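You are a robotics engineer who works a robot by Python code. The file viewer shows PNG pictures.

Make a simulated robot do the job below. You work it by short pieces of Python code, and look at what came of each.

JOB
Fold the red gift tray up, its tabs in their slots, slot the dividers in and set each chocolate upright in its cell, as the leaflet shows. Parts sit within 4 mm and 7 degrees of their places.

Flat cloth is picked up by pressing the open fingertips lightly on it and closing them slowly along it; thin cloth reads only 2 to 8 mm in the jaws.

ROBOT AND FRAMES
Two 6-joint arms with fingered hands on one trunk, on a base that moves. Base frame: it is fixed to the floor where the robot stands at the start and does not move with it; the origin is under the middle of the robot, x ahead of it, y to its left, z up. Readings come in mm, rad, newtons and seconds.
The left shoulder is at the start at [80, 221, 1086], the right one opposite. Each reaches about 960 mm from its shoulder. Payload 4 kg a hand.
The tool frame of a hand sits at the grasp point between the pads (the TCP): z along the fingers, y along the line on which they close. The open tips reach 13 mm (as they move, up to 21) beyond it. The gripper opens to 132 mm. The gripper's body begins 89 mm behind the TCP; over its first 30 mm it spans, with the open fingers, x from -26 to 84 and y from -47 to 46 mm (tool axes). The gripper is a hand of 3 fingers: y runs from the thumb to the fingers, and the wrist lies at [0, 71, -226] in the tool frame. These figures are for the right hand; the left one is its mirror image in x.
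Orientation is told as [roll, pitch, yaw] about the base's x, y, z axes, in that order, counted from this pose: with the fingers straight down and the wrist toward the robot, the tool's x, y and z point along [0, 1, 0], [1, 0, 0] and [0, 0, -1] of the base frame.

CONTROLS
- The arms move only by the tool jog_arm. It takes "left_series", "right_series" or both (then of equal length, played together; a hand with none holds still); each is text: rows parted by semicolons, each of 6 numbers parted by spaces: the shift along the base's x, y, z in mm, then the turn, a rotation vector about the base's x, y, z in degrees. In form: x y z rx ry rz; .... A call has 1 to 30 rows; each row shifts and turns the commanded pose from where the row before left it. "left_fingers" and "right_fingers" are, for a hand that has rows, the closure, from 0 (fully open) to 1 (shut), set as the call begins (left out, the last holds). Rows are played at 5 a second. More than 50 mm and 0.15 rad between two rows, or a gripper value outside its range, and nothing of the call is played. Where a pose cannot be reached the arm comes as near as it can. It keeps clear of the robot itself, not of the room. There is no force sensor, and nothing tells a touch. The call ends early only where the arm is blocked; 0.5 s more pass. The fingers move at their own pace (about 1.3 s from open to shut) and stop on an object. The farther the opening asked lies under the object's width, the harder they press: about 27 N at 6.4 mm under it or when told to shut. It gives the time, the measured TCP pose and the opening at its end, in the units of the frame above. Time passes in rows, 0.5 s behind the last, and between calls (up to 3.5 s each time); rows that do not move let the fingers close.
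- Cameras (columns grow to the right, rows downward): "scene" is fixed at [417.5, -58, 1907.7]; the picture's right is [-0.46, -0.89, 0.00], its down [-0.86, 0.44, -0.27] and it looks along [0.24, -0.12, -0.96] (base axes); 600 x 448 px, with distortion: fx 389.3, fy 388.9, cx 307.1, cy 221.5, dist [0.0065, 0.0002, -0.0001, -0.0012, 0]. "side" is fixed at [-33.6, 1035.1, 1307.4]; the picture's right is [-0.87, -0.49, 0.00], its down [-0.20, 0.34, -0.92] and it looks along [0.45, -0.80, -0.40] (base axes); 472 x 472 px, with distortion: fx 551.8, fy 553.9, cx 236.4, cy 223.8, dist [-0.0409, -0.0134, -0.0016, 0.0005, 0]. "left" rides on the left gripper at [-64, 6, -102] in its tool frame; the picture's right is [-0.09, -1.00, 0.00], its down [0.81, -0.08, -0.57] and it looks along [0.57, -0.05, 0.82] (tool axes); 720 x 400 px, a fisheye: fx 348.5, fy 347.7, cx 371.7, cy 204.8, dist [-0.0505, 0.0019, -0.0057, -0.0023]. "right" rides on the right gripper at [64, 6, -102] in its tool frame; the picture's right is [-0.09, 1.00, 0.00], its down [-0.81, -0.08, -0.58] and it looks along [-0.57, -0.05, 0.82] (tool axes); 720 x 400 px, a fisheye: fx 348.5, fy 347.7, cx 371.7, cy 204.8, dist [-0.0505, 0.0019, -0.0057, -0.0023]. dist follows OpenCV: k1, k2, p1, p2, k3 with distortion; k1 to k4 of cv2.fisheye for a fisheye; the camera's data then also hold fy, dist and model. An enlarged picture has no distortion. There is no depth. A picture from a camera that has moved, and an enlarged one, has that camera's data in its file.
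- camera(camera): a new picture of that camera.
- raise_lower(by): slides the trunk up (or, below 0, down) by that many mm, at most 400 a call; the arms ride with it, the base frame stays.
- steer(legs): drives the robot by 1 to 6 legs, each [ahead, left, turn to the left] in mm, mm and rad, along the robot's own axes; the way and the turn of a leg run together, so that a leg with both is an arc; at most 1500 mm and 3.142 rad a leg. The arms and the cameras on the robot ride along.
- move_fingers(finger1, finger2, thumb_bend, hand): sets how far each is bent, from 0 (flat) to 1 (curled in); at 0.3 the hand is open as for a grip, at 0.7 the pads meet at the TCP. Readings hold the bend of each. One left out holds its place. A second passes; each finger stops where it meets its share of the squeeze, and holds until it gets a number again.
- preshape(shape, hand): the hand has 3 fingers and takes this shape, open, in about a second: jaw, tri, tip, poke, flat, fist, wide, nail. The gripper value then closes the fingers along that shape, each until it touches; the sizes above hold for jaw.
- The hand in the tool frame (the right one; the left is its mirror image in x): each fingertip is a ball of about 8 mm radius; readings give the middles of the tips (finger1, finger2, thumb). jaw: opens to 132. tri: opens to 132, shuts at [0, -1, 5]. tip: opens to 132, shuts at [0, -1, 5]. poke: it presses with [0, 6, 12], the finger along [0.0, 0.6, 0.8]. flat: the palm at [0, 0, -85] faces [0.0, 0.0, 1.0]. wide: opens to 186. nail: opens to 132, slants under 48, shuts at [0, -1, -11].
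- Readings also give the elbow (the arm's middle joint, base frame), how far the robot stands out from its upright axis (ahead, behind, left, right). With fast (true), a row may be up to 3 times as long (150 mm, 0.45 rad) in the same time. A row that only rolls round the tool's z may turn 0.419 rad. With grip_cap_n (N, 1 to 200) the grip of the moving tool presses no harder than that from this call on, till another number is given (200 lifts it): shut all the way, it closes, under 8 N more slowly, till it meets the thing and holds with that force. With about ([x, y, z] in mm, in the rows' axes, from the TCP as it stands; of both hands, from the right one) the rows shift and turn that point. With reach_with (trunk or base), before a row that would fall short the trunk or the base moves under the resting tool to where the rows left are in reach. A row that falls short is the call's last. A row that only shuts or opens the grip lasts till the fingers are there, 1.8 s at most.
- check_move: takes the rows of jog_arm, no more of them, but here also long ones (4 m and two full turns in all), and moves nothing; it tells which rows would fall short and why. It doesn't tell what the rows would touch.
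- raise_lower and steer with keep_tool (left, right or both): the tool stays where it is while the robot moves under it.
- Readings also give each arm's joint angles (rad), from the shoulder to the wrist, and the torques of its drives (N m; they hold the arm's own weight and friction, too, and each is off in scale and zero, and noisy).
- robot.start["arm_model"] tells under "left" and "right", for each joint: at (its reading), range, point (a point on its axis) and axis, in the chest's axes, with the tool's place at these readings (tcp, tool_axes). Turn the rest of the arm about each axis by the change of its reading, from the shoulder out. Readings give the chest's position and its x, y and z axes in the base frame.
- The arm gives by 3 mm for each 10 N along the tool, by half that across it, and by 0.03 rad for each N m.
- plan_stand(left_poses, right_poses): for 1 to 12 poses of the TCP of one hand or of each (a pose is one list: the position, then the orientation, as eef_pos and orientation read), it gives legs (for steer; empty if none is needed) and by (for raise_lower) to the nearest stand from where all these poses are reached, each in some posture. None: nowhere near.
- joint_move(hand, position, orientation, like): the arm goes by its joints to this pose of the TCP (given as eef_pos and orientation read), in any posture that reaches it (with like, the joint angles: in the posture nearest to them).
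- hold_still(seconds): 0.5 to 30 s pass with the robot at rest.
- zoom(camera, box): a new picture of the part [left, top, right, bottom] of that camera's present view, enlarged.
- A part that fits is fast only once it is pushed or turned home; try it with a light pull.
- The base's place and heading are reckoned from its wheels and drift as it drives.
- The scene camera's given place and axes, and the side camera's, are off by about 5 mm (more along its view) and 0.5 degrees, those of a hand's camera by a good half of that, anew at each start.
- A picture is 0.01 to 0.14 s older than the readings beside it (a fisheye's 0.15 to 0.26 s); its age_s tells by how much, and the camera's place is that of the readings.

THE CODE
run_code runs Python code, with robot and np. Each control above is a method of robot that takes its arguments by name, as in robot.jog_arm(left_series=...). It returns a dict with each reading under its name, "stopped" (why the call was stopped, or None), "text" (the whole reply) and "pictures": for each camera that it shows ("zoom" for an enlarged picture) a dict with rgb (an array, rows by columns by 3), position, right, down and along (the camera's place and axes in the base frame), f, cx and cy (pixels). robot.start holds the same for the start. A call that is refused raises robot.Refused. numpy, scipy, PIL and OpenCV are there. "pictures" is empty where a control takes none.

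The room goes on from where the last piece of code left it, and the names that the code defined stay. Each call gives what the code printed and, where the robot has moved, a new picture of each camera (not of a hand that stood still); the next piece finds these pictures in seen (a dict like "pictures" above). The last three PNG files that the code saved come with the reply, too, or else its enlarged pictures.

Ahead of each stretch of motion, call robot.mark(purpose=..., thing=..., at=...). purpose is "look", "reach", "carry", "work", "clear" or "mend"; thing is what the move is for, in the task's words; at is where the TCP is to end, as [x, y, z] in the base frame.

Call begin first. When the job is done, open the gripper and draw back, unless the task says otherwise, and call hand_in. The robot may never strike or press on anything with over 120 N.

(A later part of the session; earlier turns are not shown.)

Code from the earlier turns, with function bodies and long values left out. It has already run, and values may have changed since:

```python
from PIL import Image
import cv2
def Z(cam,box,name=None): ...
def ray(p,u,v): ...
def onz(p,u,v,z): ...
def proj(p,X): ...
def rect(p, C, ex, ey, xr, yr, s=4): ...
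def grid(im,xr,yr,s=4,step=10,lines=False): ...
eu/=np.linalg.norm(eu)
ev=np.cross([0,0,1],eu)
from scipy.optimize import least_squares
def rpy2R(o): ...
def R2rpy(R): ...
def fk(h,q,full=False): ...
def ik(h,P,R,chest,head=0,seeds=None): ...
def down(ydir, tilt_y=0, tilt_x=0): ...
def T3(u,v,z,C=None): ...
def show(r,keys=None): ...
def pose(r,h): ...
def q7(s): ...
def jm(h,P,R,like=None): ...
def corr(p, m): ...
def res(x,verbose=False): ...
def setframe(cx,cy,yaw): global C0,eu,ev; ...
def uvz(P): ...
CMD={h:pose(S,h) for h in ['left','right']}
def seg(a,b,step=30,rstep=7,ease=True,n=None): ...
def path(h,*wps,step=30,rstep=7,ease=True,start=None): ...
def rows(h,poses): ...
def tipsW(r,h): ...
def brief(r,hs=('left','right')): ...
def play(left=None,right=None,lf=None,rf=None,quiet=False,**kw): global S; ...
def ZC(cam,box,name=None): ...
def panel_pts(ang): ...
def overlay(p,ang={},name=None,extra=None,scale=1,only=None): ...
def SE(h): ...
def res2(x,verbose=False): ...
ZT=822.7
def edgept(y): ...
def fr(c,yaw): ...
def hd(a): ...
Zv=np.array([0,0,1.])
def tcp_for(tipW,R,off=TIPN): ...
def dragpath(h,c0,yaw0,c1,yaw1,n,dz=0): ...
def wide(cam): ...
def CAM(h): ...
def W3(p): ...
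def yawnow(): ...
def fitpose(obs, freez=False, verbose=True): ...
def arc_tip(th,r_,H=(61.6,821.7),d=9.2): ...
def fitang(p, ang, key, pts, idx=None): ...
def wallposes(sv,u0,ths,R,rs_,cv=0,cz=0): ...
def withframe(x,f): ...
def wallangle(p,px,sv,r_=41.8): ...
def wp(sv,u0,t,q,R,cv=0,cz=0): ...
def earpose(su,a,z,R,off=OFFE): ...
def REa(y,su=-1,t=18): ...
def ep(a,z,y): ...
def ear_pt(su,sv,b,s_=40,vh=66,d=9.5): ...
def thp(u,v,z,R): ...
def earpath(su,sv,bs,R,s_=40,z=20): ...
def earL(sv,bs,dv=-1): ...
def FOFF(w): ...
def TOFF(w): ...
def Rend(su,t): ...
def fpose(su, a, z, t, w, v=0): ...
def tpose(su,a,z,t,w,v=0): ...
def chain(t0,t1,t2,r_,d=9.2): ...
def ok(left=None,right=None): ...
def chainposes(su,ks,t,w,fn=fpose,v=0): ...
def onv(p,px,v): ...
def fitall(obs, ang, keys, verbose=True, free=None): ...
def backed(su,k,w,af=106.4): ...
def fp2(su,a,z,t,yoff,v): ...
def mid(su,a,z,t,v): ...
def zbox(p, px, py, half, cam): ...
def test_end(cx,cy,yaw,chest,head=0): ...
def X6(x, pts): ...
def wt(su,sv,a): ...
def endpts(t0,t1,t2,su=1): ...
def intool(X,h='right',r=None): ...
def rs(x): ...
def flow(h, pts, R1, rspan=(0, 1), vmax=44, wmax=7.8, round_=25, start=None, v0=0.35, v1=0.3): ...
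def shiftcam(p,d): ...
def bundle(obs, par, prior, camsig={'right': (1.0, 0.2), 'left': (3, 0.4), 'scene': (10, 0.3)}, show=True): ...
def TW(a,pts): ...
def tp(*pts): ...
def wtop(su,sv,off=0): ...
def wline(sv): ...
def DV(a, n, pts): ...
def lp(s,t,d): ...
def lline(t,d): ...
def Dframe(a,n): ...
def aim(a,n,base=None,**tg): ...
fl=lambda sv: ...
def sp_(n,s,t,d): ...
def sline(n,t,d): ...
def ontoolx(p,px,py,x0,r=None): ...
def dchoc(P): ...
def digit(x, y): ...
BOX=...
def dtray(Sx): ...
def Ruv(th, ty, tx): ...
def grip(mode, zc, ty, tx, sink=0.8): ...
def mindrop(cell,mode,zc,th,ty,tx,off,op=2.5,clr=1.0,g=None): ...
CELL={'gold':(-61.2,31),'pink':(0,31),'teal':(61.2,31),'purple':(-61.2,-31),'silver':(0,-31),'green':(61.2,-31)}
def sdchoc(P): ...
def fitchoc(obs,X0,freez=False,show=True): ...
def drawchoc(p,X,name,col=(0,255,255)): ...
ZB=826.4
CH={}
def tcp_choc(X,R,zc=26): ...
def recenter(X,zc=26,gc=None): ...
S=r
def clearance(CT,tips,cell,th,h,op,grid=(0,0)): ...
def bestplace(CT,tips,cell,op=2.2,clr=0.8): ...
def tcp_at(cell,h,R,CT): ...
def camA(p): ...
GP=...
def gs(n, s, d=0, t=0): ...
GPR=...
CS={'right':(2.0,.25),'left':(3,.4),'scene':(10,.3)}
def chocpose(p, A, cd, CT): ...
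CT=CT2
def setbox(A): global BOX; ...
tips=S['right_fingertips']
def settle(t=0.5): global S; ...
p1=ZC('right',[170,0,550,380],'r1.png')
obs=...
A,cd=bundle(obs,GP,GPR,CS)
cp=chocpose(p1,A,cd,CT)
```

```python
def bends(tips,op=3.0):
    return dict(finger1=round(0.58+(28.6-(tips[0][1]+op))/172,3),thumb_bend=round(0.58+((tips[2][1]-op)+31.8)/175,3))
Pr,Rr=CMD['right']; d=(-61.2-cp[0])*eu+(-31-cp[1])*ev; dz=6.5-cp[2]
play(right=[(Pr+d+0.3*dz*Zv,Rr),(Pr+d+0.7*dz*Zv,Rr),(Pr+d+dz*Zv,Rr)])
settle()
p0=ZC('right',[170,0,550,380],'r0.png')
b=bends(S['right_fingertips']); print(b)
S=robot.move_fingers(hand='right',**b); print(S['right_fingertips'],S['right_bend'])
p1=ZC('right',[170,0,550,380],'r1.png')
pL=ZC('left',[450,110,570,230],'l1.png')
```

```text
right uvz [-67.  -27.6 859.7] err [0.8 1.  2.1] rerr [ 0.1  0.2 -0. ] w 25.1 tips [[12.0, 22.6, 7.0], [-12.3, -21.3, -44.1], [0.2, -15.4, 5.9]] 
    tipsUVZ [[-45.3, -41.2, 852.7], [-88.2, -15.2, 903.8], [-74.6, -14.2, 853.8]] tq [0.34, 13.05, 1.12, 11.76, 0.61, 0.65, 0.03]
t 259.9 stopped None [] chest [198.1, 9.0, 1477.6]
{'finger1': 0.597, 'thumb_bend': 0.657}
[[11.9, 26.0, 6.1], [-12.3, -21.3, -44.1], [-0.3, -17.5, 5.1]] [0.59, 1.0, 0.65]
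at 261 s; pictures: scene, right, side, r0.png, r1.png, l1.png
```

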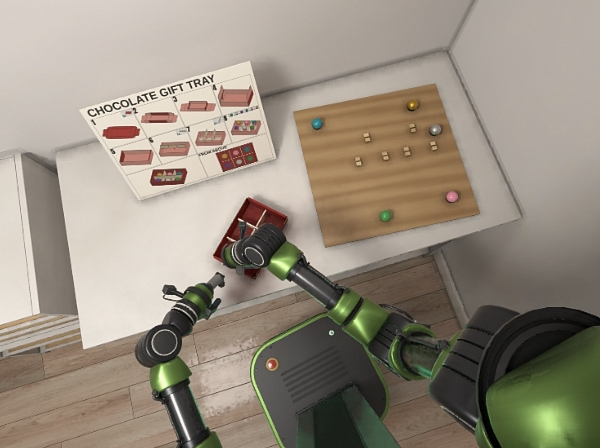

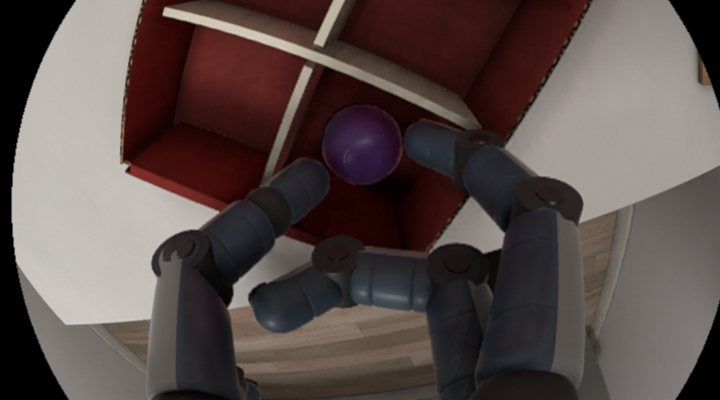

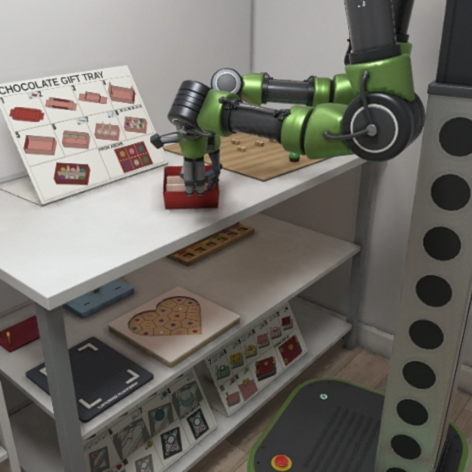

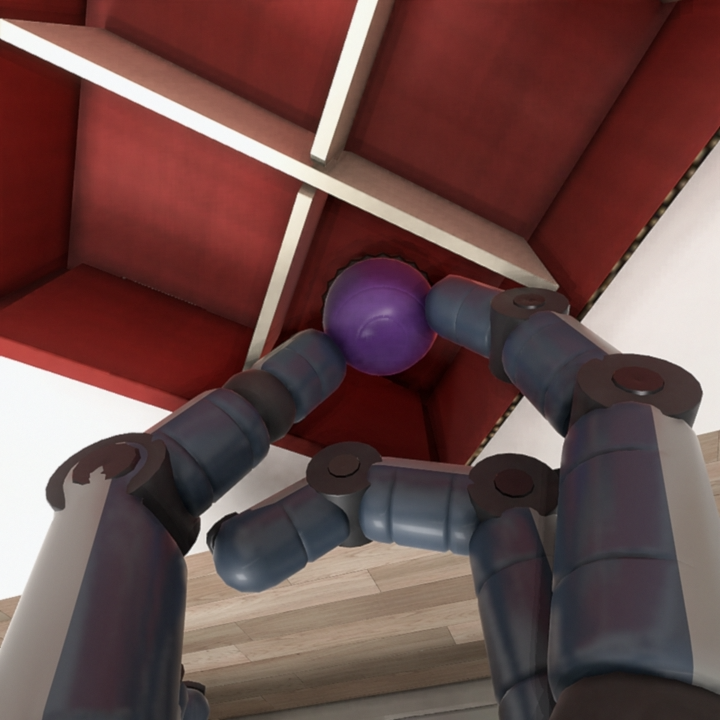

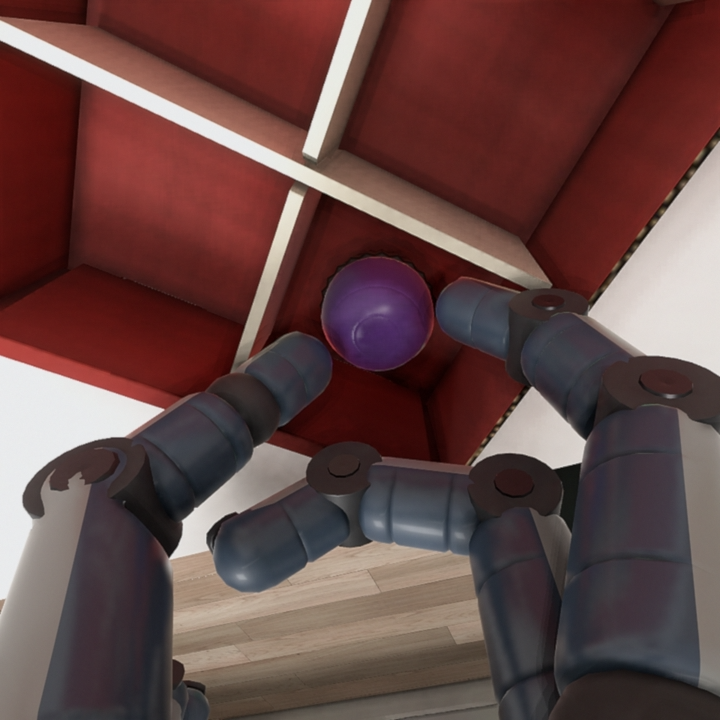

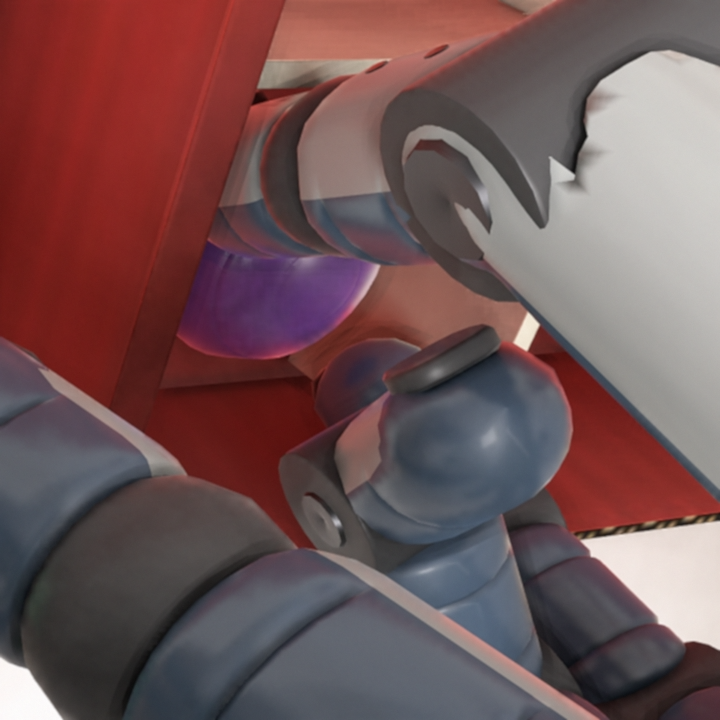

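```python
Xc=fitchoc([(p1,[(321,313),(378,257),(378,371),(434,313),(340,357),(416,357),(338,273),(418,273)])],T3(-61.2,-31,ZT),freez=True); print(uvz(Xc))
Xc=fitchoc([(p1,[(321,313),(378,257),(378,371),(434,313),(340,357),(416,357),(338,273),(418,273)])],T3(-61.2,-31,ZT)); print(uvz(Xc))
def goto_choc(nm,th,hover=30,rspan=(0.05,0.95)):
    Pr,Rr=CMD['right']; Rd=down(-hd(th)); Pa=tcp_choc(CH[nm],Rd,25.5)+hover*Zv
    up=[(Pr+7*Zv,Rr),(Pr+22*Zv,Rr)]
    d=(Pr-Pa)*[1,1,0]; d/=np.linalg.norm(d)
    Rt=up+flow('right',[Pr+54*Zv,Pa+25*d+12*Zv,Pa],Rd,rspan,start=up[-1],v0=0.6,round_=18)
    ok(right=Rt); ok(right=Rt+[(Pa-hover*Zv,Rd)])
    robot.mark(purpose='reach',thing=nm+' chocolate',at=[float(x) for x in Pa-hover*Zv])
    play(right=Rt,quiet=True)
    global S
    S=robot.move_fingers(finger1=0.58,thumb_bend=0.59,hand='right'); brief(S,['right'])
    return ZC('right',[260,30,460,230],'r1.png')
p1=goto_choc('green',35)
pS=Z('scene',[205,190,300,285],'s1.png')
```

```text
choc [640.   11.7 821.2] res [ 0.2 -0.8 -0.5 -0.1 -0.2 -0.2 -0.2  0.4]
[-63.91 -26.83 821.16]
choc [640.7  11.2 822.7] res [-0.  -1.1 -0.6 -0.2 -0.1 -0.1 -0.2 -0.2]
[-63.13 -26.53 822.7 ]
right uvz [ 228.  -304.6  887.8] err [1.3 1.8 1.3] rerr [0.3 0.3 0.3] w 41.9 tips [[12.2, 29.5, 4.5], [-12.3, -21.3, -44.1], [0.0, -26.3, 3.7]] 
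    tipsUVZ [[240.2, -334.1, 883.2], [216.0, -283.3, 932.0], [227.9, -278.3, 884.1]] tq [0.62, 9.29, 1.12, 11.8, 0.71, 0.37, 0.1]
t 265.6 stopped None [] chest [197.3, 8.0, 1479.3]
at 266 s; pictures: scene, right, side, r1.png, s1.png
```

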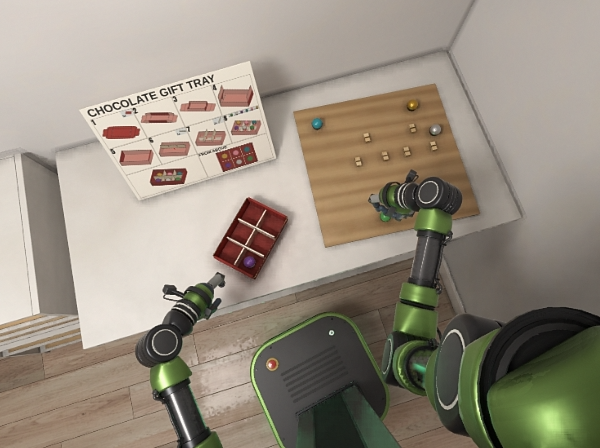

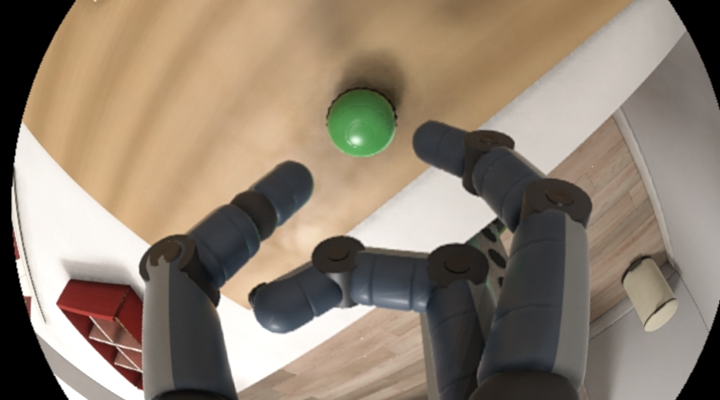

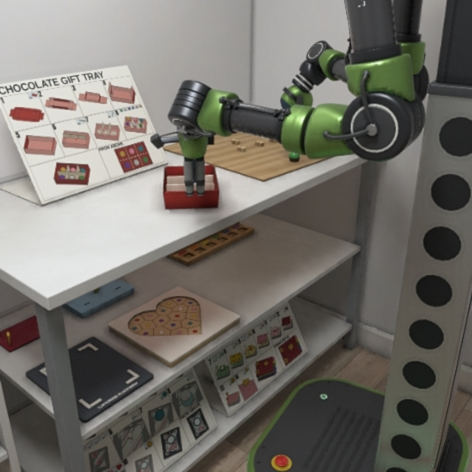

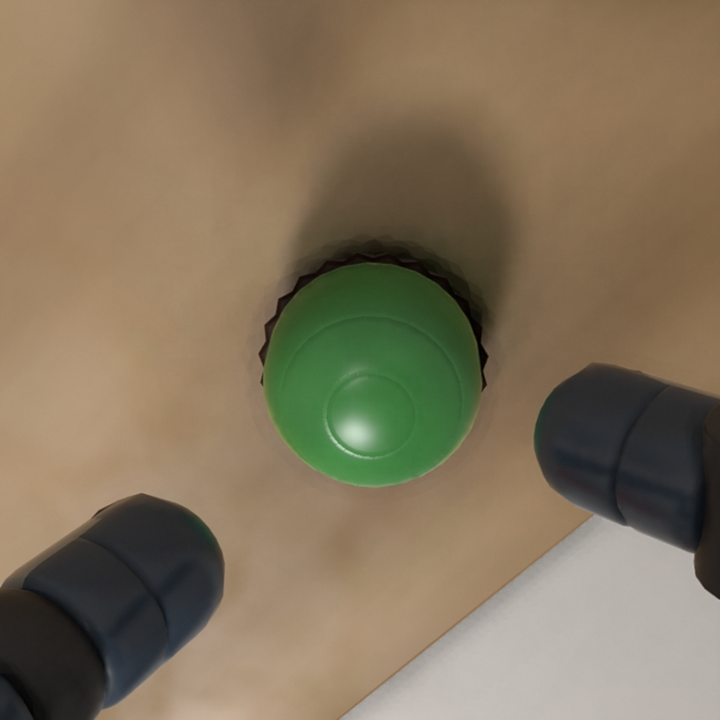

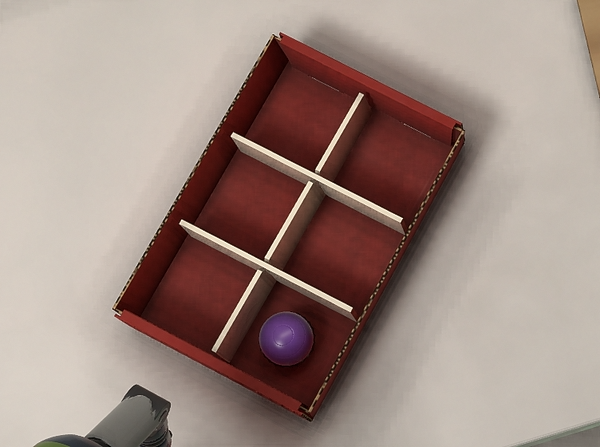

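```python
TS=[(wtop(1,1),276,37.5),(wtop(1,-1),463,130),(wtop(-1,-1),309,413),(wtop(-1,1),115.5,309),(tp([97.4,62.2,42.6]),282,34),(tp([-97.4,62.2,42.6]),114,316),(tp([89.8,42.5,0]),313,77.5),(tp([89.8,22.5,0]),340,92),(tp([89.8,-22.5,0]),404,124),(tp([89.8,-42.5,0]),431,137)]
obs=[('scene',pS,TS+[(lp(-1,0,0),214,350),(lp(1,0,0),361,94.5),(gs('a',1),233,134.5),(gs('a',-1),402,220.5),(gs('b',1),181,221.5),(gs('b',-1),352,309)])]
A,cd=bundle(obs,GP,dict(GPR,lu=5,lv=5,lyaw=5,ayaw_=5,byaw_=5,cx=2,cy=2),CS)
def intray(A,X): c=np.array([A['cx'],A['cy'],ZT]); return np.array([(X-c)@hd(A['yaw']-90),(X-c)@hd(A['yaw']),X[2]-ZT])
q=shiftcam(pS,cd['scene'])
print(intray(A,fitchoc([(q,[(259.5,338),(313,338),(286,312),(286,365.5)])],T3(-61,-31,ZT))))
def circ(cx,cy,rx,ry,angs=(0,45,90,135,180,225,270,315)): return [(cx+rx*np.cos(np.radians(a)),cy+ry*np.sin(np.radians(a))) for a in angs]
X=fitchoc([(p1,[(264,385),(373,487),(482,385),(296,455),(450,455),(373,254)])],CH['green']); print(intool(X)); CH['green']=X
```

```text
{'cx': '698.3±2.0', 'cy': '-25.1±2.0', 'yaw': '35.4±0.3', 'F': '86.1±0.9', 'N': '85.4±0.9', 'lu': '-0.4±0.4', 'lv': '1.0±0.5', 'lh': '35.6±0.2', 'lyaw': '-0.4±0.4', 'lpitch': '-0.0±0.0', 'llean': '-0.0±0.1', 'hl': '88.4±0.2', 'H': '35.6±0.2', 'hs': '58.0±0.2', 'ayaw_': '0.5±0.7', 'byaw_': '0.7±0.7'}
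scene [-7.7  3.1  7.9  0.2  0.1  0. ] res mm [-0.3 -0.6  0.4  0.5  0.1 -0.9 -0.1  0.1 -0.7 -0.8  0.7 -0.4 -0.5  0.7  0.1  0.4 -0.3  0.2  0.5  1.   0.6  1.   1.8 -0.2 -0.7 -0.5 -0.2 -0.2 -0.7 -0.2 -0.2
  0.1]
choc [641.1   9.6 822.7] res [-0.4 -0.4 -0.4 -0.3]
[-61.38 -26.57   0.  ]
choc [ 582.5 -390.   826.4] res [-0.1 -0.2 -0.1 -0.2 -0.1 -0.2]
[[ 3.4   0.89 61.38]]
at 266 s; pictures: none, as the robot has not moved
```

```python
prof=np.array([(13.3,0),(16.4,12.7),(15.05,12.8),(15.05,19.7),(12.3,25.3),(6,29.6),(0,30.6)])
def sdchoc(P):
    P=np.atleast_2d(P); d=dchoc(P); r_=np.hypot(P[:,0],P[:,1])
    ins=(P[:,2]>0)&(P[:,2]<30.6)&(r_<np.interp(P[:,2],prof[:,1],prof[:,0])); return np.where(ins,-d,d)
obs=[('right',p0,[(gs('b',[-30,40]),0,27),(gs('b',[-30,40]),520,275),(lp(-34.3,0,0),308,187),(lp(-26.3,0,0),319,159),(lline(0,0),368,0),(lline(0,0),256,360),(gs('b',1,1,-1.5),97,28),(gs('b',-1,1,-1.5),528,240),
      (tp([-97.4,30,42.6],[-97.4,-30,42.6]),0,355),(tp([-97.4,30,42.6],[-97.4,-30,42.6]),310,455),(wline(-1),719,140),(wline(-1),472,462),(fl(-1),660,15),(fl(1),72,230)])]
A0,cd0=bundle(obs,GP,GPR,CS)
q=shiftcam(p0,cd0['right'])
print(intray(A0,fitchoc([(q,[(323,315),(380,258),(382,376),(425,355),(345,362),(340,275),(420,275)])],T3(-61,-31,ZT+4),freez=True)))
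def contour(p,hue,name=None,minsat=60,dh=14):
    hsv=cv2.cvtColor(cv2.GaussianBlur(p['rgb'],(0,0),1.0),cv2.COLOR_RGB2HSV).astype(int)
    m=((np.abs((hsv[...,0]-hue+90)%180-90)<dh)&(hsv[...,1]>minsat)&(hsv[...,2]>25)).astype(np.uint8)
    m=cv2.morphologyEx(m,cv2.MORPH_OPEN,np.ones((5,5),np.uint8))
    cs,_=cv2.findContours(m,cv2.RETR_EXTERNAL,cv2.CHAIN_APPROX_NONE); c=max(cs,key=cv2.contourArea)[:,0]
    return c
c=contour(p1,62); print(len(c),c.min(0),c.max(0))
```

```text
{'cx': '701.6±2.1', 'cy': '-23.9±2.1', 'yaw': '35.9±0.4', 'F': '84.6±1.5', 'N': '82.6±0.9', 'lu': '-1.5±0.7', 'lv': '-0.7±0.5', 'lh': '35.7±0.2', 'lyaw': '0.7±0.4', 'lpitch': '0.0±0.0', 'llean': '-0.0±0.1', 'hl': '88.5±0.2', 'H': '35.5±0.2', 'hs': '58.3±0.2', 'ayaw_': '-0.0±1.5', 'byaw_': '-1.1±0.4'}
right [-0.1 -0.   0.3  0.2 -0.2 -0. ] res mm [ 0.3 -0.1 -0.1  2.1  0.2 -0.5 -0.2 -0.   0.3 -0.5 -1.4 -0.8 -0.  -0.1  0.7 -0.7 -0.7  0.4]
choc [640.3  10.8 824.6] res [ 0.2 -0.5 -0.2  0.2 -0.1  0.2  0.1]
[-64.12 -29.32   1.9 ]
620 [270 268] [473 485]
at 266 s; pictures: none, as the robot has not moved
```

```python
def pick(nm,X):
    global S,CTZ
    t=S['right_fingertips']; gc=np.array([6.1,(t[0][1]+t[2][1])/2,4.6])
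    Pg=recenter(X,25.3,gc); Rd=CMD['right'][1]
    Rt=seg(CMD['right'],(Pg,Rd),n=3); ok(right=Rt)
    play(right=Rt,grip_cap_n=6,quiet=True)
    z0=pose(S,'right')[0][2]-ZB-(t[0][2]+t[2][2])/2
    S=robot.move_fingers(finger1=0.7,thumb_bend=0.7,hand='right'); print('closed',S['right_fingertips'],S['right_bend'],'zc',z0)
    return z0
def carry(nm,z0,h=10,th=30,bias=(0,0)):
    global S
    Pr,Rr=CMD['right']; Rp=down(-hd(yawnow()+th)); cell=np.array(CELL[nm])+bias
    robot.mark(purpose='carry',thing=nm+' chocolate',at=[float(x) for x in T3(*cell,860)])
    play(right=[(Pr+1*Zv,Rr),(Pr+4*Zv,Rr),(Pr+10*Zv,Rr)],quiet=True)
    t=S['right_fingertips']; print('lifted',t,S['right_grip_width'])
    if t[0][1]-t[2][1]<33: raise RuntimeError('empty pinch?')
    CT=np.array([4.3,(t[0][1]+t[2][1])/2-1.5,z0+(t[0][2]+t[2][2])/2])
    Pr,Rr=CMD['right']; Pt=tcp_at(cell,h,Rp,CT)
    Rt=flow('right',[Pr+48*Zv,Pt+(58-h)*Zv,Pt+12*Zv],Rp,(0.05,0.85),round_=14,vmax=40,v1=0.35)+[(Pt+4*Zv,Rp),(Pt,Rp)]
    ok(right=Rt); play(right=Rt,quiet=True); settle(); brief(S,['right'])
    return CT
setframe(699.3,-24.5,35.3)
z0=pick('green',CH['green'])
CT=carry('green',z0,h=12); print(CT)
p1=ZC('right',[170,0,550,380],'r1.png')
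pL=ZC('left',[520,130,660,270],'l1.png')
```

```text
closed [[12.4, 23.2, 7.9], [-12.3, -21.3, -44.1], [0.3, -18.2, 6.3]] [0.6, 1.0, 0.67] zc 26.50000000000002
lifted [[11.9, 24.8, 7.6], [-12.3, -21.3, -44.1], [0.0, -14.3, 4.7]] 25.8
right uvz [ 56.5 -29.5 867.1] err [ 0.9  0.4 -0.2] rerr [-0.1  0.2  0.2] w 25.6 tips [[11.9, 24.8, 7.6], [-12.3, -21.3, -44.1], [-0.4, -12.5, 4.9]] 
    tipsUVZ [[79.3, -45.0, 859.5], [35.2, -17.2, 911.2], [49.9, -18.9, 862.2]] tq [0.34, 14.91, 1.02, 12.41, 0.66, 0.46, 0.07]
t 272.9 stopped None [] chest [198.1, 9.0, 1480.7]
[ 4.3   3.75 32.65]
at 273 s; pictures: scene, right, side, r1.png, l1.png
```

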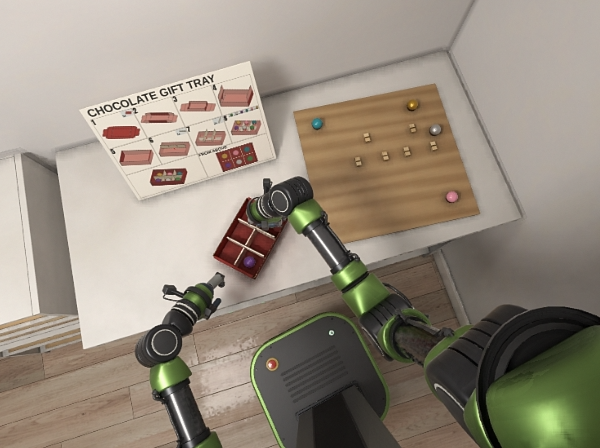

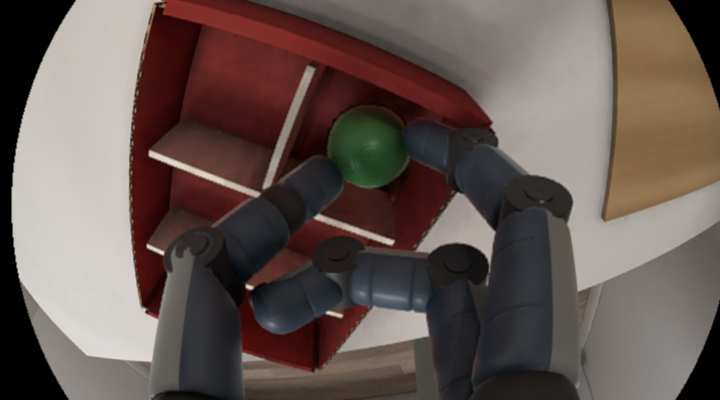

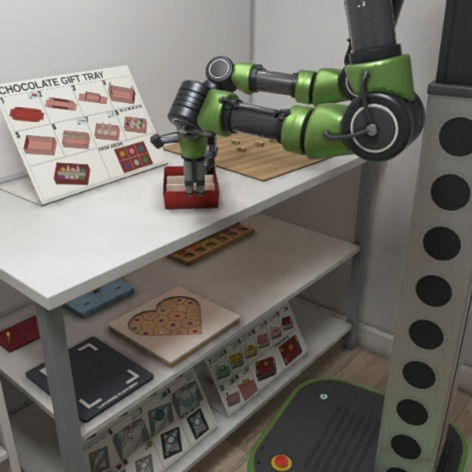

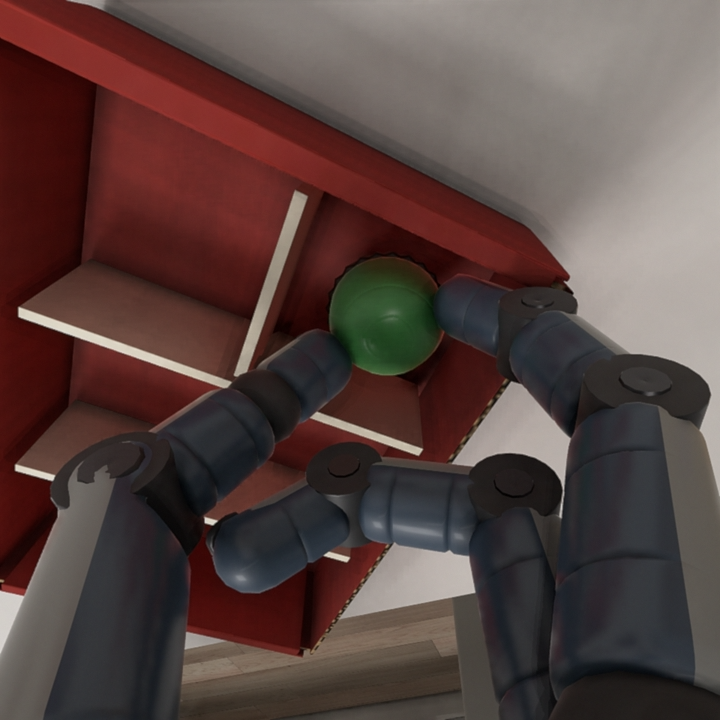

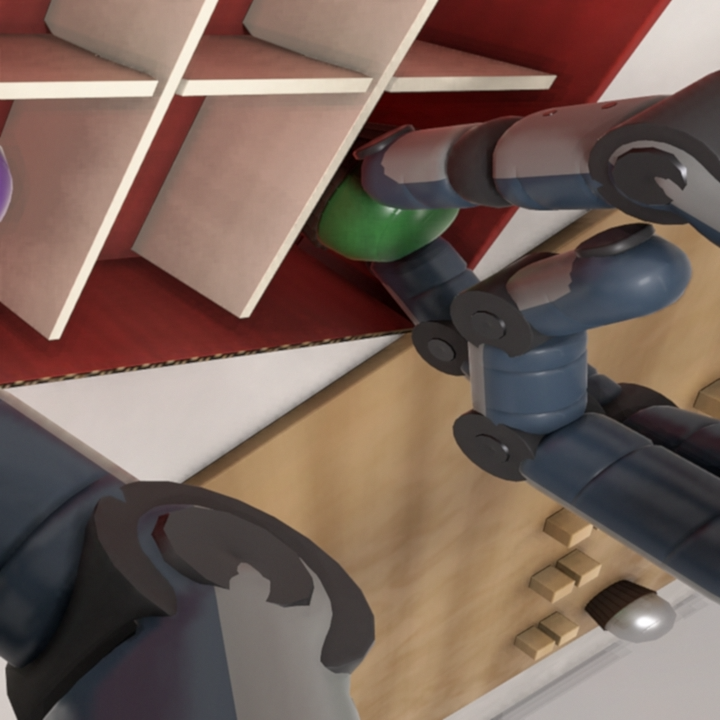

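```python
ew=lambda su,u: tp([su*u,30,42.9],[su*u,-30,42.9])
obs=[('right',p1,[(gs('a',1),19,312),(gs('a',-1),421,451),(gs('a',1,1,-1.5),90,260),(gs('b',1),16,467),(gs('b',-1),348,559),(lp(1,0,0),301,194),(lp(34.3,0,0),241,373),(tp([97.4,-62.2,42.6]),570,278),(ew(1,97.4),0,13),(tp([-97.4,-62.2,42.6]),302,657),(wtop(-1,-1),312,651),(wline(-1),505,382),(fl(1),96,88),(fl(1),83,255)]),
     ('left',pL,[(lp(1,0,0),553,80),(lp(26.3,0,0),370,85),(lp(34.3,0,0),390,84),(lp(-34.3,0,0),155,88),(lp(-26.3,0,0),180,87),(gs('a',-1),245,316),(gs('b',-1),56,338),(gs('a',-1,1,1.5),133,247),(wline(-1),0,386),(wline(-1),410,332)])]
A,cd=bundle(obs,GP,dict(GPR,lu=2.5,lv=2.5),CS)
q=shiftcam(p1,cd['right']); ql=shiftcam(pL,cd['left'])
R_=[(330,315),(387,257),(388,375),(428,358),(352,360),(346,275),(427,275)]
L_=[(319,228),(345,256),(380,261),(430,243),(457,212),(335,193)]
X1=fitchoc([(q,R_)],T3(61,-31,ZT+12),freez=True); X2=fitchoc([(q,R_),(ql,L_)],T3(61,-31,ZT+12),freez=True)
print(intray(A,X1),intray(A,X2),'by CT',chocpose(p1,A,cd,CT))
```

```text
{'cx': '700.1±1.8', 'cy': '-22.1±1.7', 'yaw': '35.4±0.3', 'F': '84.6±1.5', 'N': '84.5±0.6', 'lu': '-0.3±0.4', 'lv': '0.8±0.3', 'lh': '35.6±0.2', 'lyaw': '-0.2±0.2', 'lpitch': '-0.0±0.0', 'llean': '0.0±0.1', 'hl': '88.5±0.2', 'H': '35.6±0.2', 'hs': '58.1±0.2', 'ayaw_': '0.4±0.4', 'byaw_': '0.6±0.5'}
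right [ 1.   0.2  1.   0.3  0.1 -0.2] res mm [-0.4 -0.  -0.7 -0.3 -0.5 -0.2  0.4  0.   0.2 -0.7  0.4 -0.1  0.2  1.3 -1.   0.5  1.   0.4  0.6  0.5  0.5  0.1 -0.2  0.1]
left [-2.5 -0.7 -1.2  0.2 -0.1  0.3] res mm [-0.   0.3 -0.6 -0.2  1.1 -0.  -0.7  0.1  0.7  0.3  0.3 -0.4 -0.4 -0.2 -0.1  0.3 -0.2  0.5]
choc [711.  -92.  833.6] res [ 0.2 -0.4 -0.1  0.3 -0.3  0.3 -0. ]
choc [712.5 -92.7 836.6] res [ -0.2  -1.   -0.3   0.1  -0.6  -0.4  -0.4  -3.3   0.1   0.1  -0.1  -0.3 -11.2]
[ 63.27 -31.54  10.85] [ 64.74 -30.73  13.88] by CT [ 63.11 -31.34  13.03]
at 273 s; pictures: none, as the robot has not moved
```

```python
def report(A,cp,nm,hs=(6,5,4,3)):
    P,R=pose(S,'right'); setbox(A)
    c=np.array([A['cx'],A['cy'],ZT]); 
    CTe=CT+R.T@(np.array([1,1,1])*((cp[0]-cp0[0])*eu+(cp[1]-cp0[1])*ev+(cp[2]-cp0[2])*Zv))
    print('CT',CTe.round(1),[(h,np.round(clearance(CTe,S['right_fingertips'],TARGET[nm],30,h,0),1).tolist()) for h in hs]); return CTe
TARGET={k:np.array([np.sign(v[0])*61.0,np.sign(v[1])*30.8]) for k,v in CELL.items()}
cp0=chocpose(p1,A,cd,CT); cp=np.array([63.9,-31.2,12.4])
CT=report(A,cp,'green')
def lower(nm,cp,h):
    Pr,Rr=CMD['right']; d=(TARGET[nm][0]-cp[0])*eu+(TARGET[nm][1]-cp[1])*ev; dz=h-cp[2]
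    play(right=[(Pr+d+0.3*dz*Zv,Rr),(Pr+d+0.7*dz*Zv,Rr),(Pr+d+dz*Zv,Rr)],quiet=True); settle(); brief(S,['right'])
before=pose(S,'right')[0]
lower('green',cp,5.0)
print('moved',uvz(pose(S,'right')[0])-uvz(before))
p0=ZC('right',[170,0,550,380],'r0.png')
```

```text
CT [ 5.1  4.  33.3] [(6, [0.3, 6.4]), (5, [-0.1, 5.9]), (4, [-0.4, 5.3]), (3, [-0.8, 4.8])]
right uvz [ 53.5 -28.6 862.1] err [0.8 0.9 2.1] rerr [0.  0.1 0.1] w 25.6 tips [[11.9, 24.8, 7.6], [-12.3, -21.3, -44.1], [-0.4, -12.5, 4.9]] 
    tipsUVZ [[76.2, -44.1, 854.5], [32.2, -16.3, 906.2], [46.9, -18.0, 857.2]] tq [0.51, 15.11, 1.05, 11.93, 0.62, 0.43, 0.1]
t 274.5 stopped None [] chest [198.1, 9.0, 1480.7]
moved [-3.03  0.92 -5.  ]
at 274 s; pictures: scene, right, side, r0.png
```

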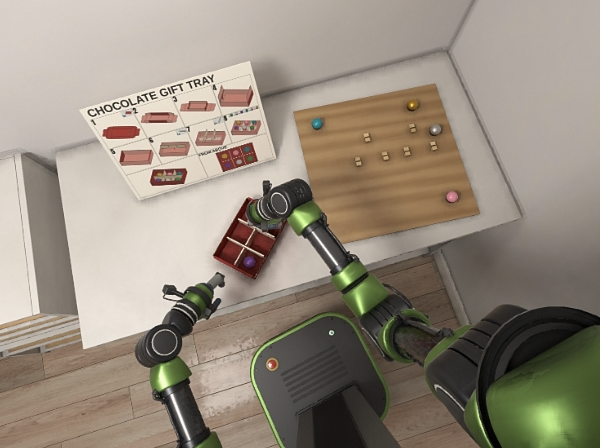

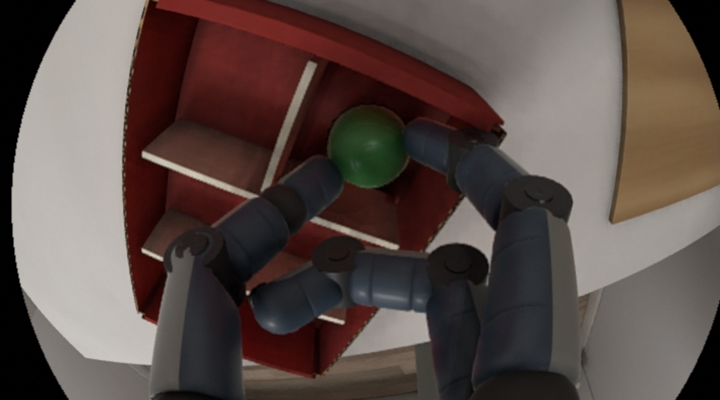

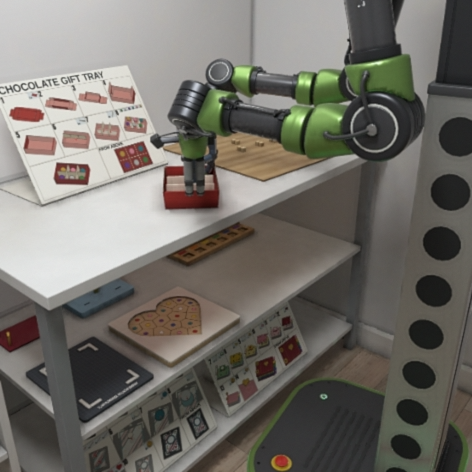

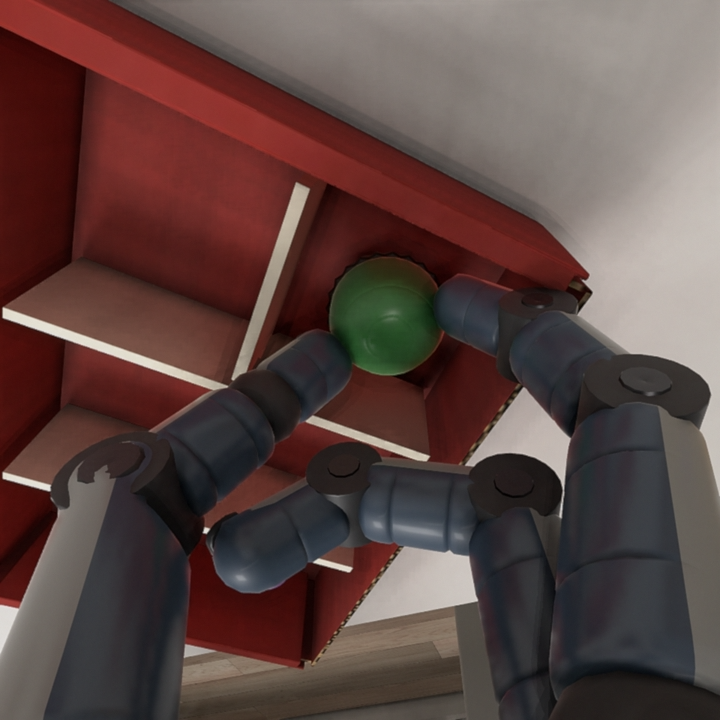

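```python
def release(of=2.0,ot=2.5):
    global S
    t=S['right_fingertips']
    b=dict(finger1=round(0.58+(29.0-(t[0][1]+of))/172,3),thumb_bend=round(0.59+((t[2][1]-ot)+27.5)/165,3)); print(b)
    S=robot.move_fingers(hand='right',**b); print(S['right_fingertips'],S['right_bend'])
robot.mark(purpose='clear',thing='green chocolate',at=[float(x) for x in CMD['right'][0]+50*Zv])
release(1.3,3.5)
p2=ZC('right',[170,0,550,380],'r2.png')
```

```text
{'finger1': 0.597, 'thumb_bend': 0.66}
[[12.0, 26.7, 5.8], [-12.3, -21.3, -44.1], [-0.1, -16.3, 3.8]] [0.58, 1.0, 0.66]
at 276 s; pictures: scene, right, side, r2.png
```

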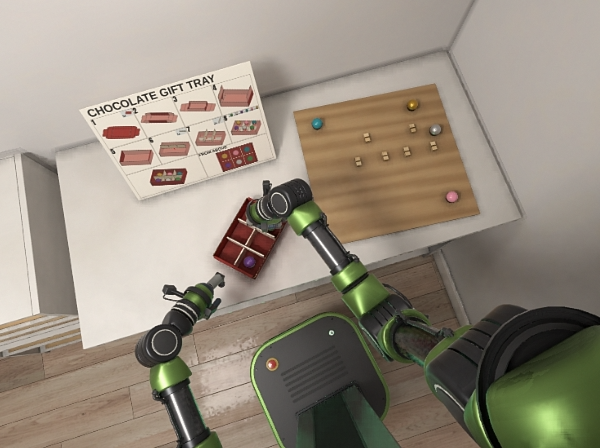

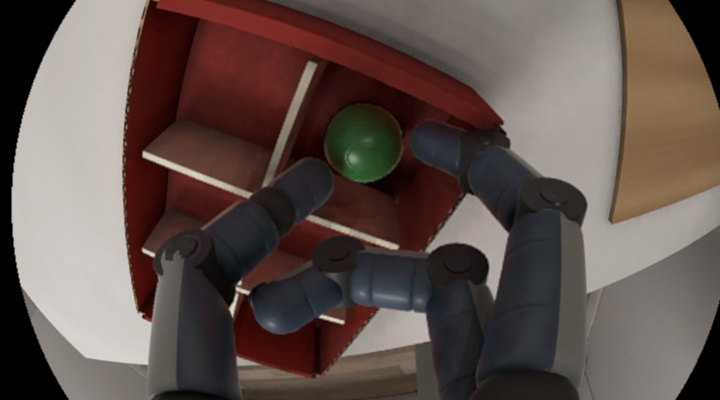

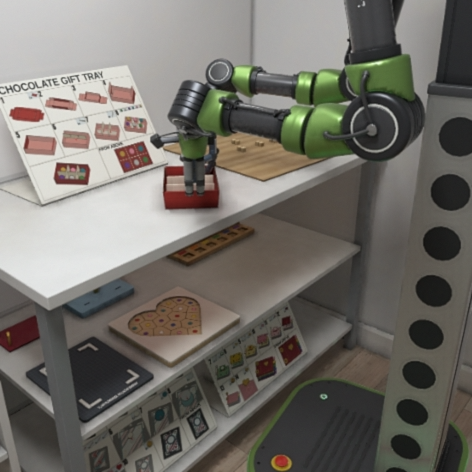

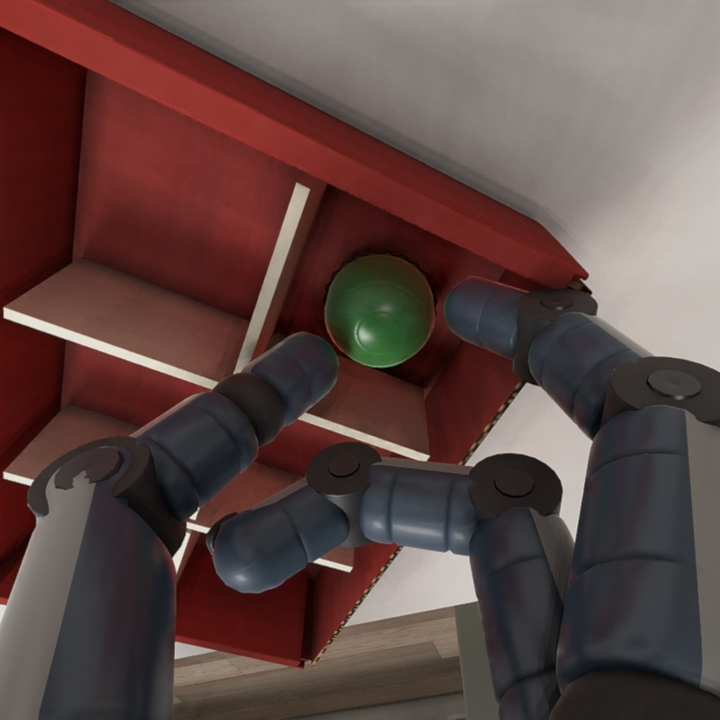

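```python
p1=goto_choc('pink',10)
pS=Z('scene',[205,190,300,285],'s1.png')
```

```text
right uvz [ 367.4 -451.5  885.1] err [ 0.9 -0.5 -1.4] rerr [0.4 0.1 0.5] w 41.9 tips [[12.7, 29.1, 5.3], [-12.3, -21.3, -44.1], [-0.4, -25.7, 4.0]] 
    tipsUVZ [[366.7, -483.3, 879.7], [365.6, -427.2, 929.3], [377.8, -428.0, 881.1]] tq [0.59, 16.5, 1.37, 11.73, 0.7, 0.32, 0.07]
t 281.1 stopped None [] chest [196.1, 6.1, 1479.7]
at 281 s; pictures: scene, right, side, r1.png, s1.png
```

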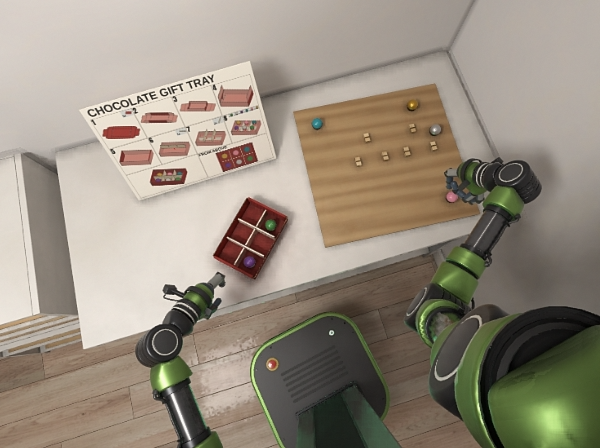

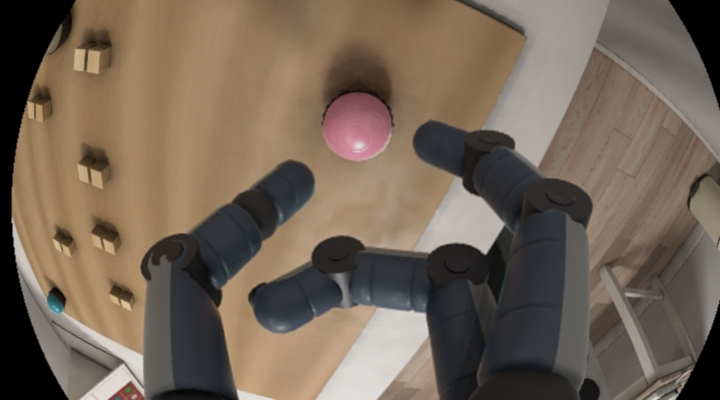

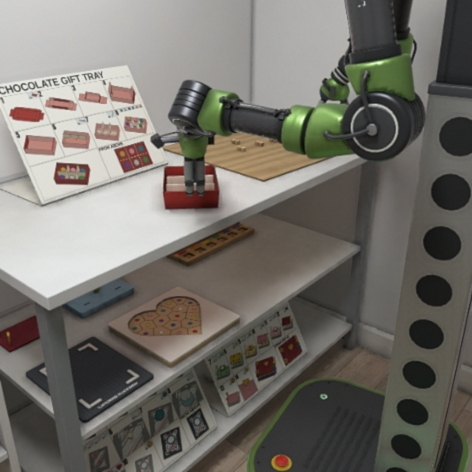

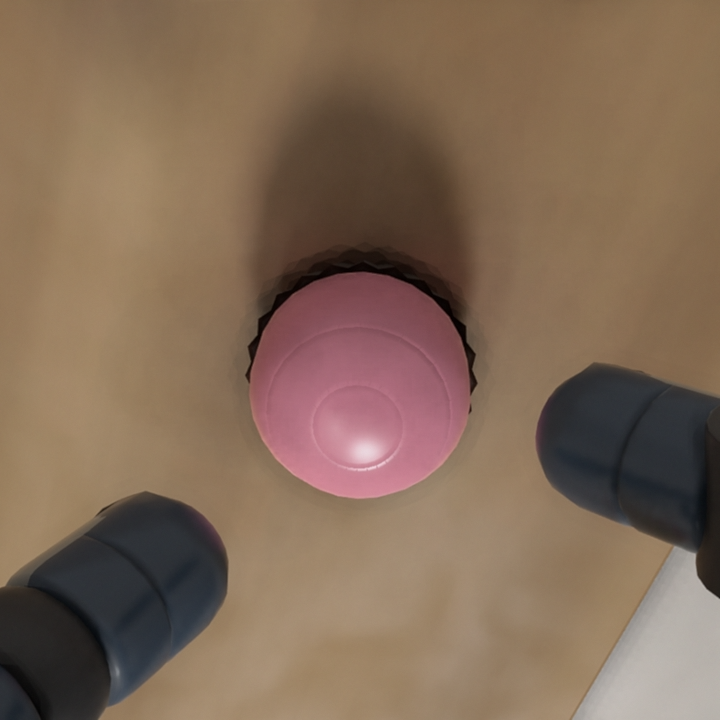

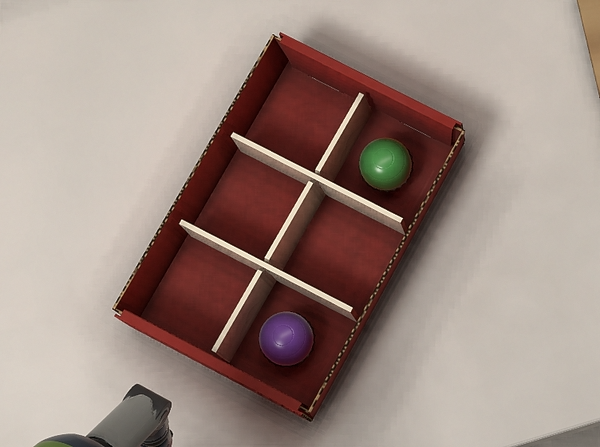

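```python
obsS=[('scene',pS,TS+[(lp(-1,0,0),214,350),(lp(1,0,0),361,94.5),(gs('a',1),233,134.5),(gs('a',-1),402,220.5),(gs('b',1),181,221.5),(gs('b',-1),352,309)])]
AS,cdS=bundle(obsS,GP,dict(GPR,lu=5,lv=5,lyaw=5,ayaw_=5,byaw_=5,cx=2,cy=2),CS,show=False)
qS=shiftcam(pS,cdS['scene'])
def autoch(p,q,hue,near,dh=14,minsat=60,A=None):
    hsv=cv2.cvtColor(p['rgb'],cv2.COLOR_RGB2HSV).astype(int)
    m=((np.abs((hsv[...,0]-hue+90)%180-90)<dh)&(hsv[...,1]>minsat)).astype(np.uint8)
    cs,_=cv2.findContours(m,cv2.RETR_EXTERNAL,cv2.CHAIN_APPROX_NONE); c=max(cs,key=cv2.contourArea); c=cv2.convexHull(c)[:,0]
    return c
for nm,hue in(('purple',140),('green',62)):
    c=autoch(pS,qS,hue,None); print(c.min(0),c.max(0))
    print(nm,intray(AS,fitchoc([(qS,[tuple(x) for x in c])],T3(*CELL[nm],ZT))))
X=fitchoc([(p1,[(250,393),(360,498),(471,395),(281,464),(438,466),(361,262)])],CH['pink']); print(intool(X)); CH['pink']=X
```

```text
[260 314] [307 358]
choc [645.4   8.2 822.7] res (np.float64(1.96), 26)
purple [-57.75 -23.87   0.  ]
[361 141] [405 183]
choc [714.9 -87.3 822.7] res (np.float64(2.25), 25)
green [ 60.29 -22.45   0.  ]
choc [ 544.3 -588.8  826.4] res [0.1 0.1 0.1 0.2 0.2 0.3]
[[ 4.15 -0.64 58.67]]
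at 281 s; pictures: none, as the robot has not moved
```

```python
def edgefit(p,q,X0,name=None,im=None):
    # strongest colour edge along rays from the dome's middle
    lab=cv2.cvtColor(cv2.GaussianBlur(p['rgb'],(0,0),0.7),cv2.COLOR_RGB2LAB).astype(np.float32)
    X=np.array(X0,float)
    for it in range(3):
        c=proj(q,X+[0,0,17])[0]; rad=15.05*q['f']/np.linalg.norm(X+[0,0,17]-q['position'])
        a=np.linspace(0,2*np.pi,60)
        pts3=np.concatenate([np.c_[r_*np.cos(a),r_*np.sin(a),np.full(60,z)] for r_,z in prof[2:]])+X
        hull=cv2.convexHull(proj(q,pts3).astype(np.float32))[:,0]; pts=[]
        w=(0.33,0.15,0.08)[it]
        for hp in hull[np.linspace(0,len(hull)-1,28).astype(int)]:
            t=np.linspace(1-w,1+w,41); xy=(c+t[:,None]*(hp-c)).astype(np.float32)
            v=cv2.remap(lab,xy[None,:,0],xy[None,:,1],cv2.INTER_LINEAR)[0]
            ang=np.arctan2(v[:,2]-128,v[:,1]-128); g=np.linalg.norm(np.gradient(v*[0.6,1,1],axis=0),axis=1)
            pts.append(tuple(xy[np.argmax(g)]))
        rays=[ray(q,*x) for x in pts]
        def rs(x):
            cc=np.array([x[0],x[1],X[2]]); o_=[]
            for o,d in rays:
                t=((cc+[0,0,16]-o)@d)+np.linspace(-22,22,89); Pq=o+t[:,None]*d-cc; Pq=Pq[Pq[:,2]>12.9]; o_.append(sdchoc(Pq).min()-x[2])
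            return np.r_[o_,x[2]]
        s=least_squares(rs,[X[0],X[1],0],jac='3-point',loss='cauchy',f_scale=.5); X[:2]=s.x[:2]
    return X,np.median(np.abs(s.fun)),s.x[2],pts
def survey(pS,A,cd,names,name='s2.png'):
    q=shiftcam(pS,cd['scene']); im=cv2.resize(pS['rgb'],None,fx=2,fy=2,interpolation=cv2.INTER_CUBIC)
    for nm in names:
        X,e,dr,pts=edgefit(pS,q,TW(A,[[*CELL[nm],0]])[0]); print(nm,intray(A,X)[:2].round(1),'off',(intray(A,X)[:2]-TARGET[nm]).round(1),'res',round(e,2),'dr',round(dr,2))
        for x,y in pts: cv2.circle(im,(int(2*x+.5),int(2*y+.5)),1,(0,255,255),-1)
    Image.fromarray(im[40:870,200:960]).save(name)
survey(pS,AS,cdS,['purple','green'])
```

```text
Traceback (most recent call last):
  File "code176", line 31, in <module>
    survey(pS,AS,cdS,['purple','green'])
    ~~~~~~^^^^^^^^^^^^^^^^^^^^^^^^^^^^^^
  File "code176", line 28, in survey
    X,e,dr,pts=edgefit(pS,q,TW(A,[[*CELL[nm],0]])[0]); print(nm,intray(A,X)[:2].round(1),'off',(intray(A,X)[:2]-TARGET[nm]).round(1),'res',round(e,2),'dr',round(dr,2))
               ~~~~~~~^^^^^^^^^^^^^^^^^^^^^^^^^^^^^^^
  File "code176", line 23, in edgefit
    s=least_squares(rs,[X[0],X[1],0],jac='3-point',loss='cauchy',f_scale=.5); X[:2]=s.x[:2]
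  File "code176", line 21, in rs
    t=((cc+[0,0,16]-o)@d)+np.linspace(-22,22,89); Pq=o+t[:,None]*d-cc; Pq=Pq[Pq[:,2]>12.9]; o_.append(sdchoc(Pq).min()-x[2])
                                                                                                      ~~~~~~~~~~~~~~^^
ValueError: zero-size array to reduction operation minimum which has no identity
at 281 s; pictures: none, as the robot has not moved
```

```python
def edgefit(p,q,X0):
    lab=cv2.cvtColor(cv2.GaussianBlur(p['rgb'],(0,0),0.7),cv2.COLOR_RGB2LAB).astype(np.float32)
    X=np.array(X0,float); a=np.linspace(0,2*np.pi,90)
    for w in (0.4,0.2,0.1,0.08):
        c=proj(q,X+[0,0,17])[0]
        pts3=np.concatenate([np.c_[r_*np.cos(a),r_*np.sin(a),np.full(90,z)] for r_,z in prof[2:]])+X
        hull=cv2.convexHull(proj(q,pts3).astype(np.float32))[:,0]; pts=[]
        for hp in hull[np.linspace(0,len(hull)-1,32).astype(int)]:
            t=np.linspace(1-w,1+w,41); xy=(c+t[:,None]*(hp-c)).astype(np.float32)
            v=cv2.remap(lab,np.ascontiguousarray(xy[None,:,0]),np.ascontiguousarray(xy[None,:,1]),cv2.INTER_LINEAR)[0]
            g=np.linalg.norm(np.gradient(v*[0.5,1,1],axis=0),axis=1); pts.append(tuple(xy[np.argmax(g)]))
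        rays=[ray(q,*x) for x in pts]
        Pq=[]
        for o,d in rays:
            t=((X+[0,0,16]-o)@d)+np.linspace(-22,22,89); P_=o+t[:,None]*d-X; Pq.append(P_[P_[:,2]>12.9])
        rs=lambda x: np.r_[[sdchoc(P_-[x[0],x[1],0]).min()-x[2] for P_ in Pq],x[2]]
        s=least_squares(rs,[0.01,0.01,0],jac='3-point',diff_step=None,bounds=(-10,10),loss='cauchy',f_scale=.6); X[:2]+=s.x[:2]
    return X,np.median(np.abs(s.fun)),s.x[2],pts
survey(pS,AS,cdS,['purple','green'])
```

```text
purple [-61.3 -26.7] off [-0.3  4.1] res 0.12 dr 0.38
green [ 59.5 -27.6] off [-1.5  3.2] res 0.15 dr 0.45
at 281 s; pictures: s2.png
```

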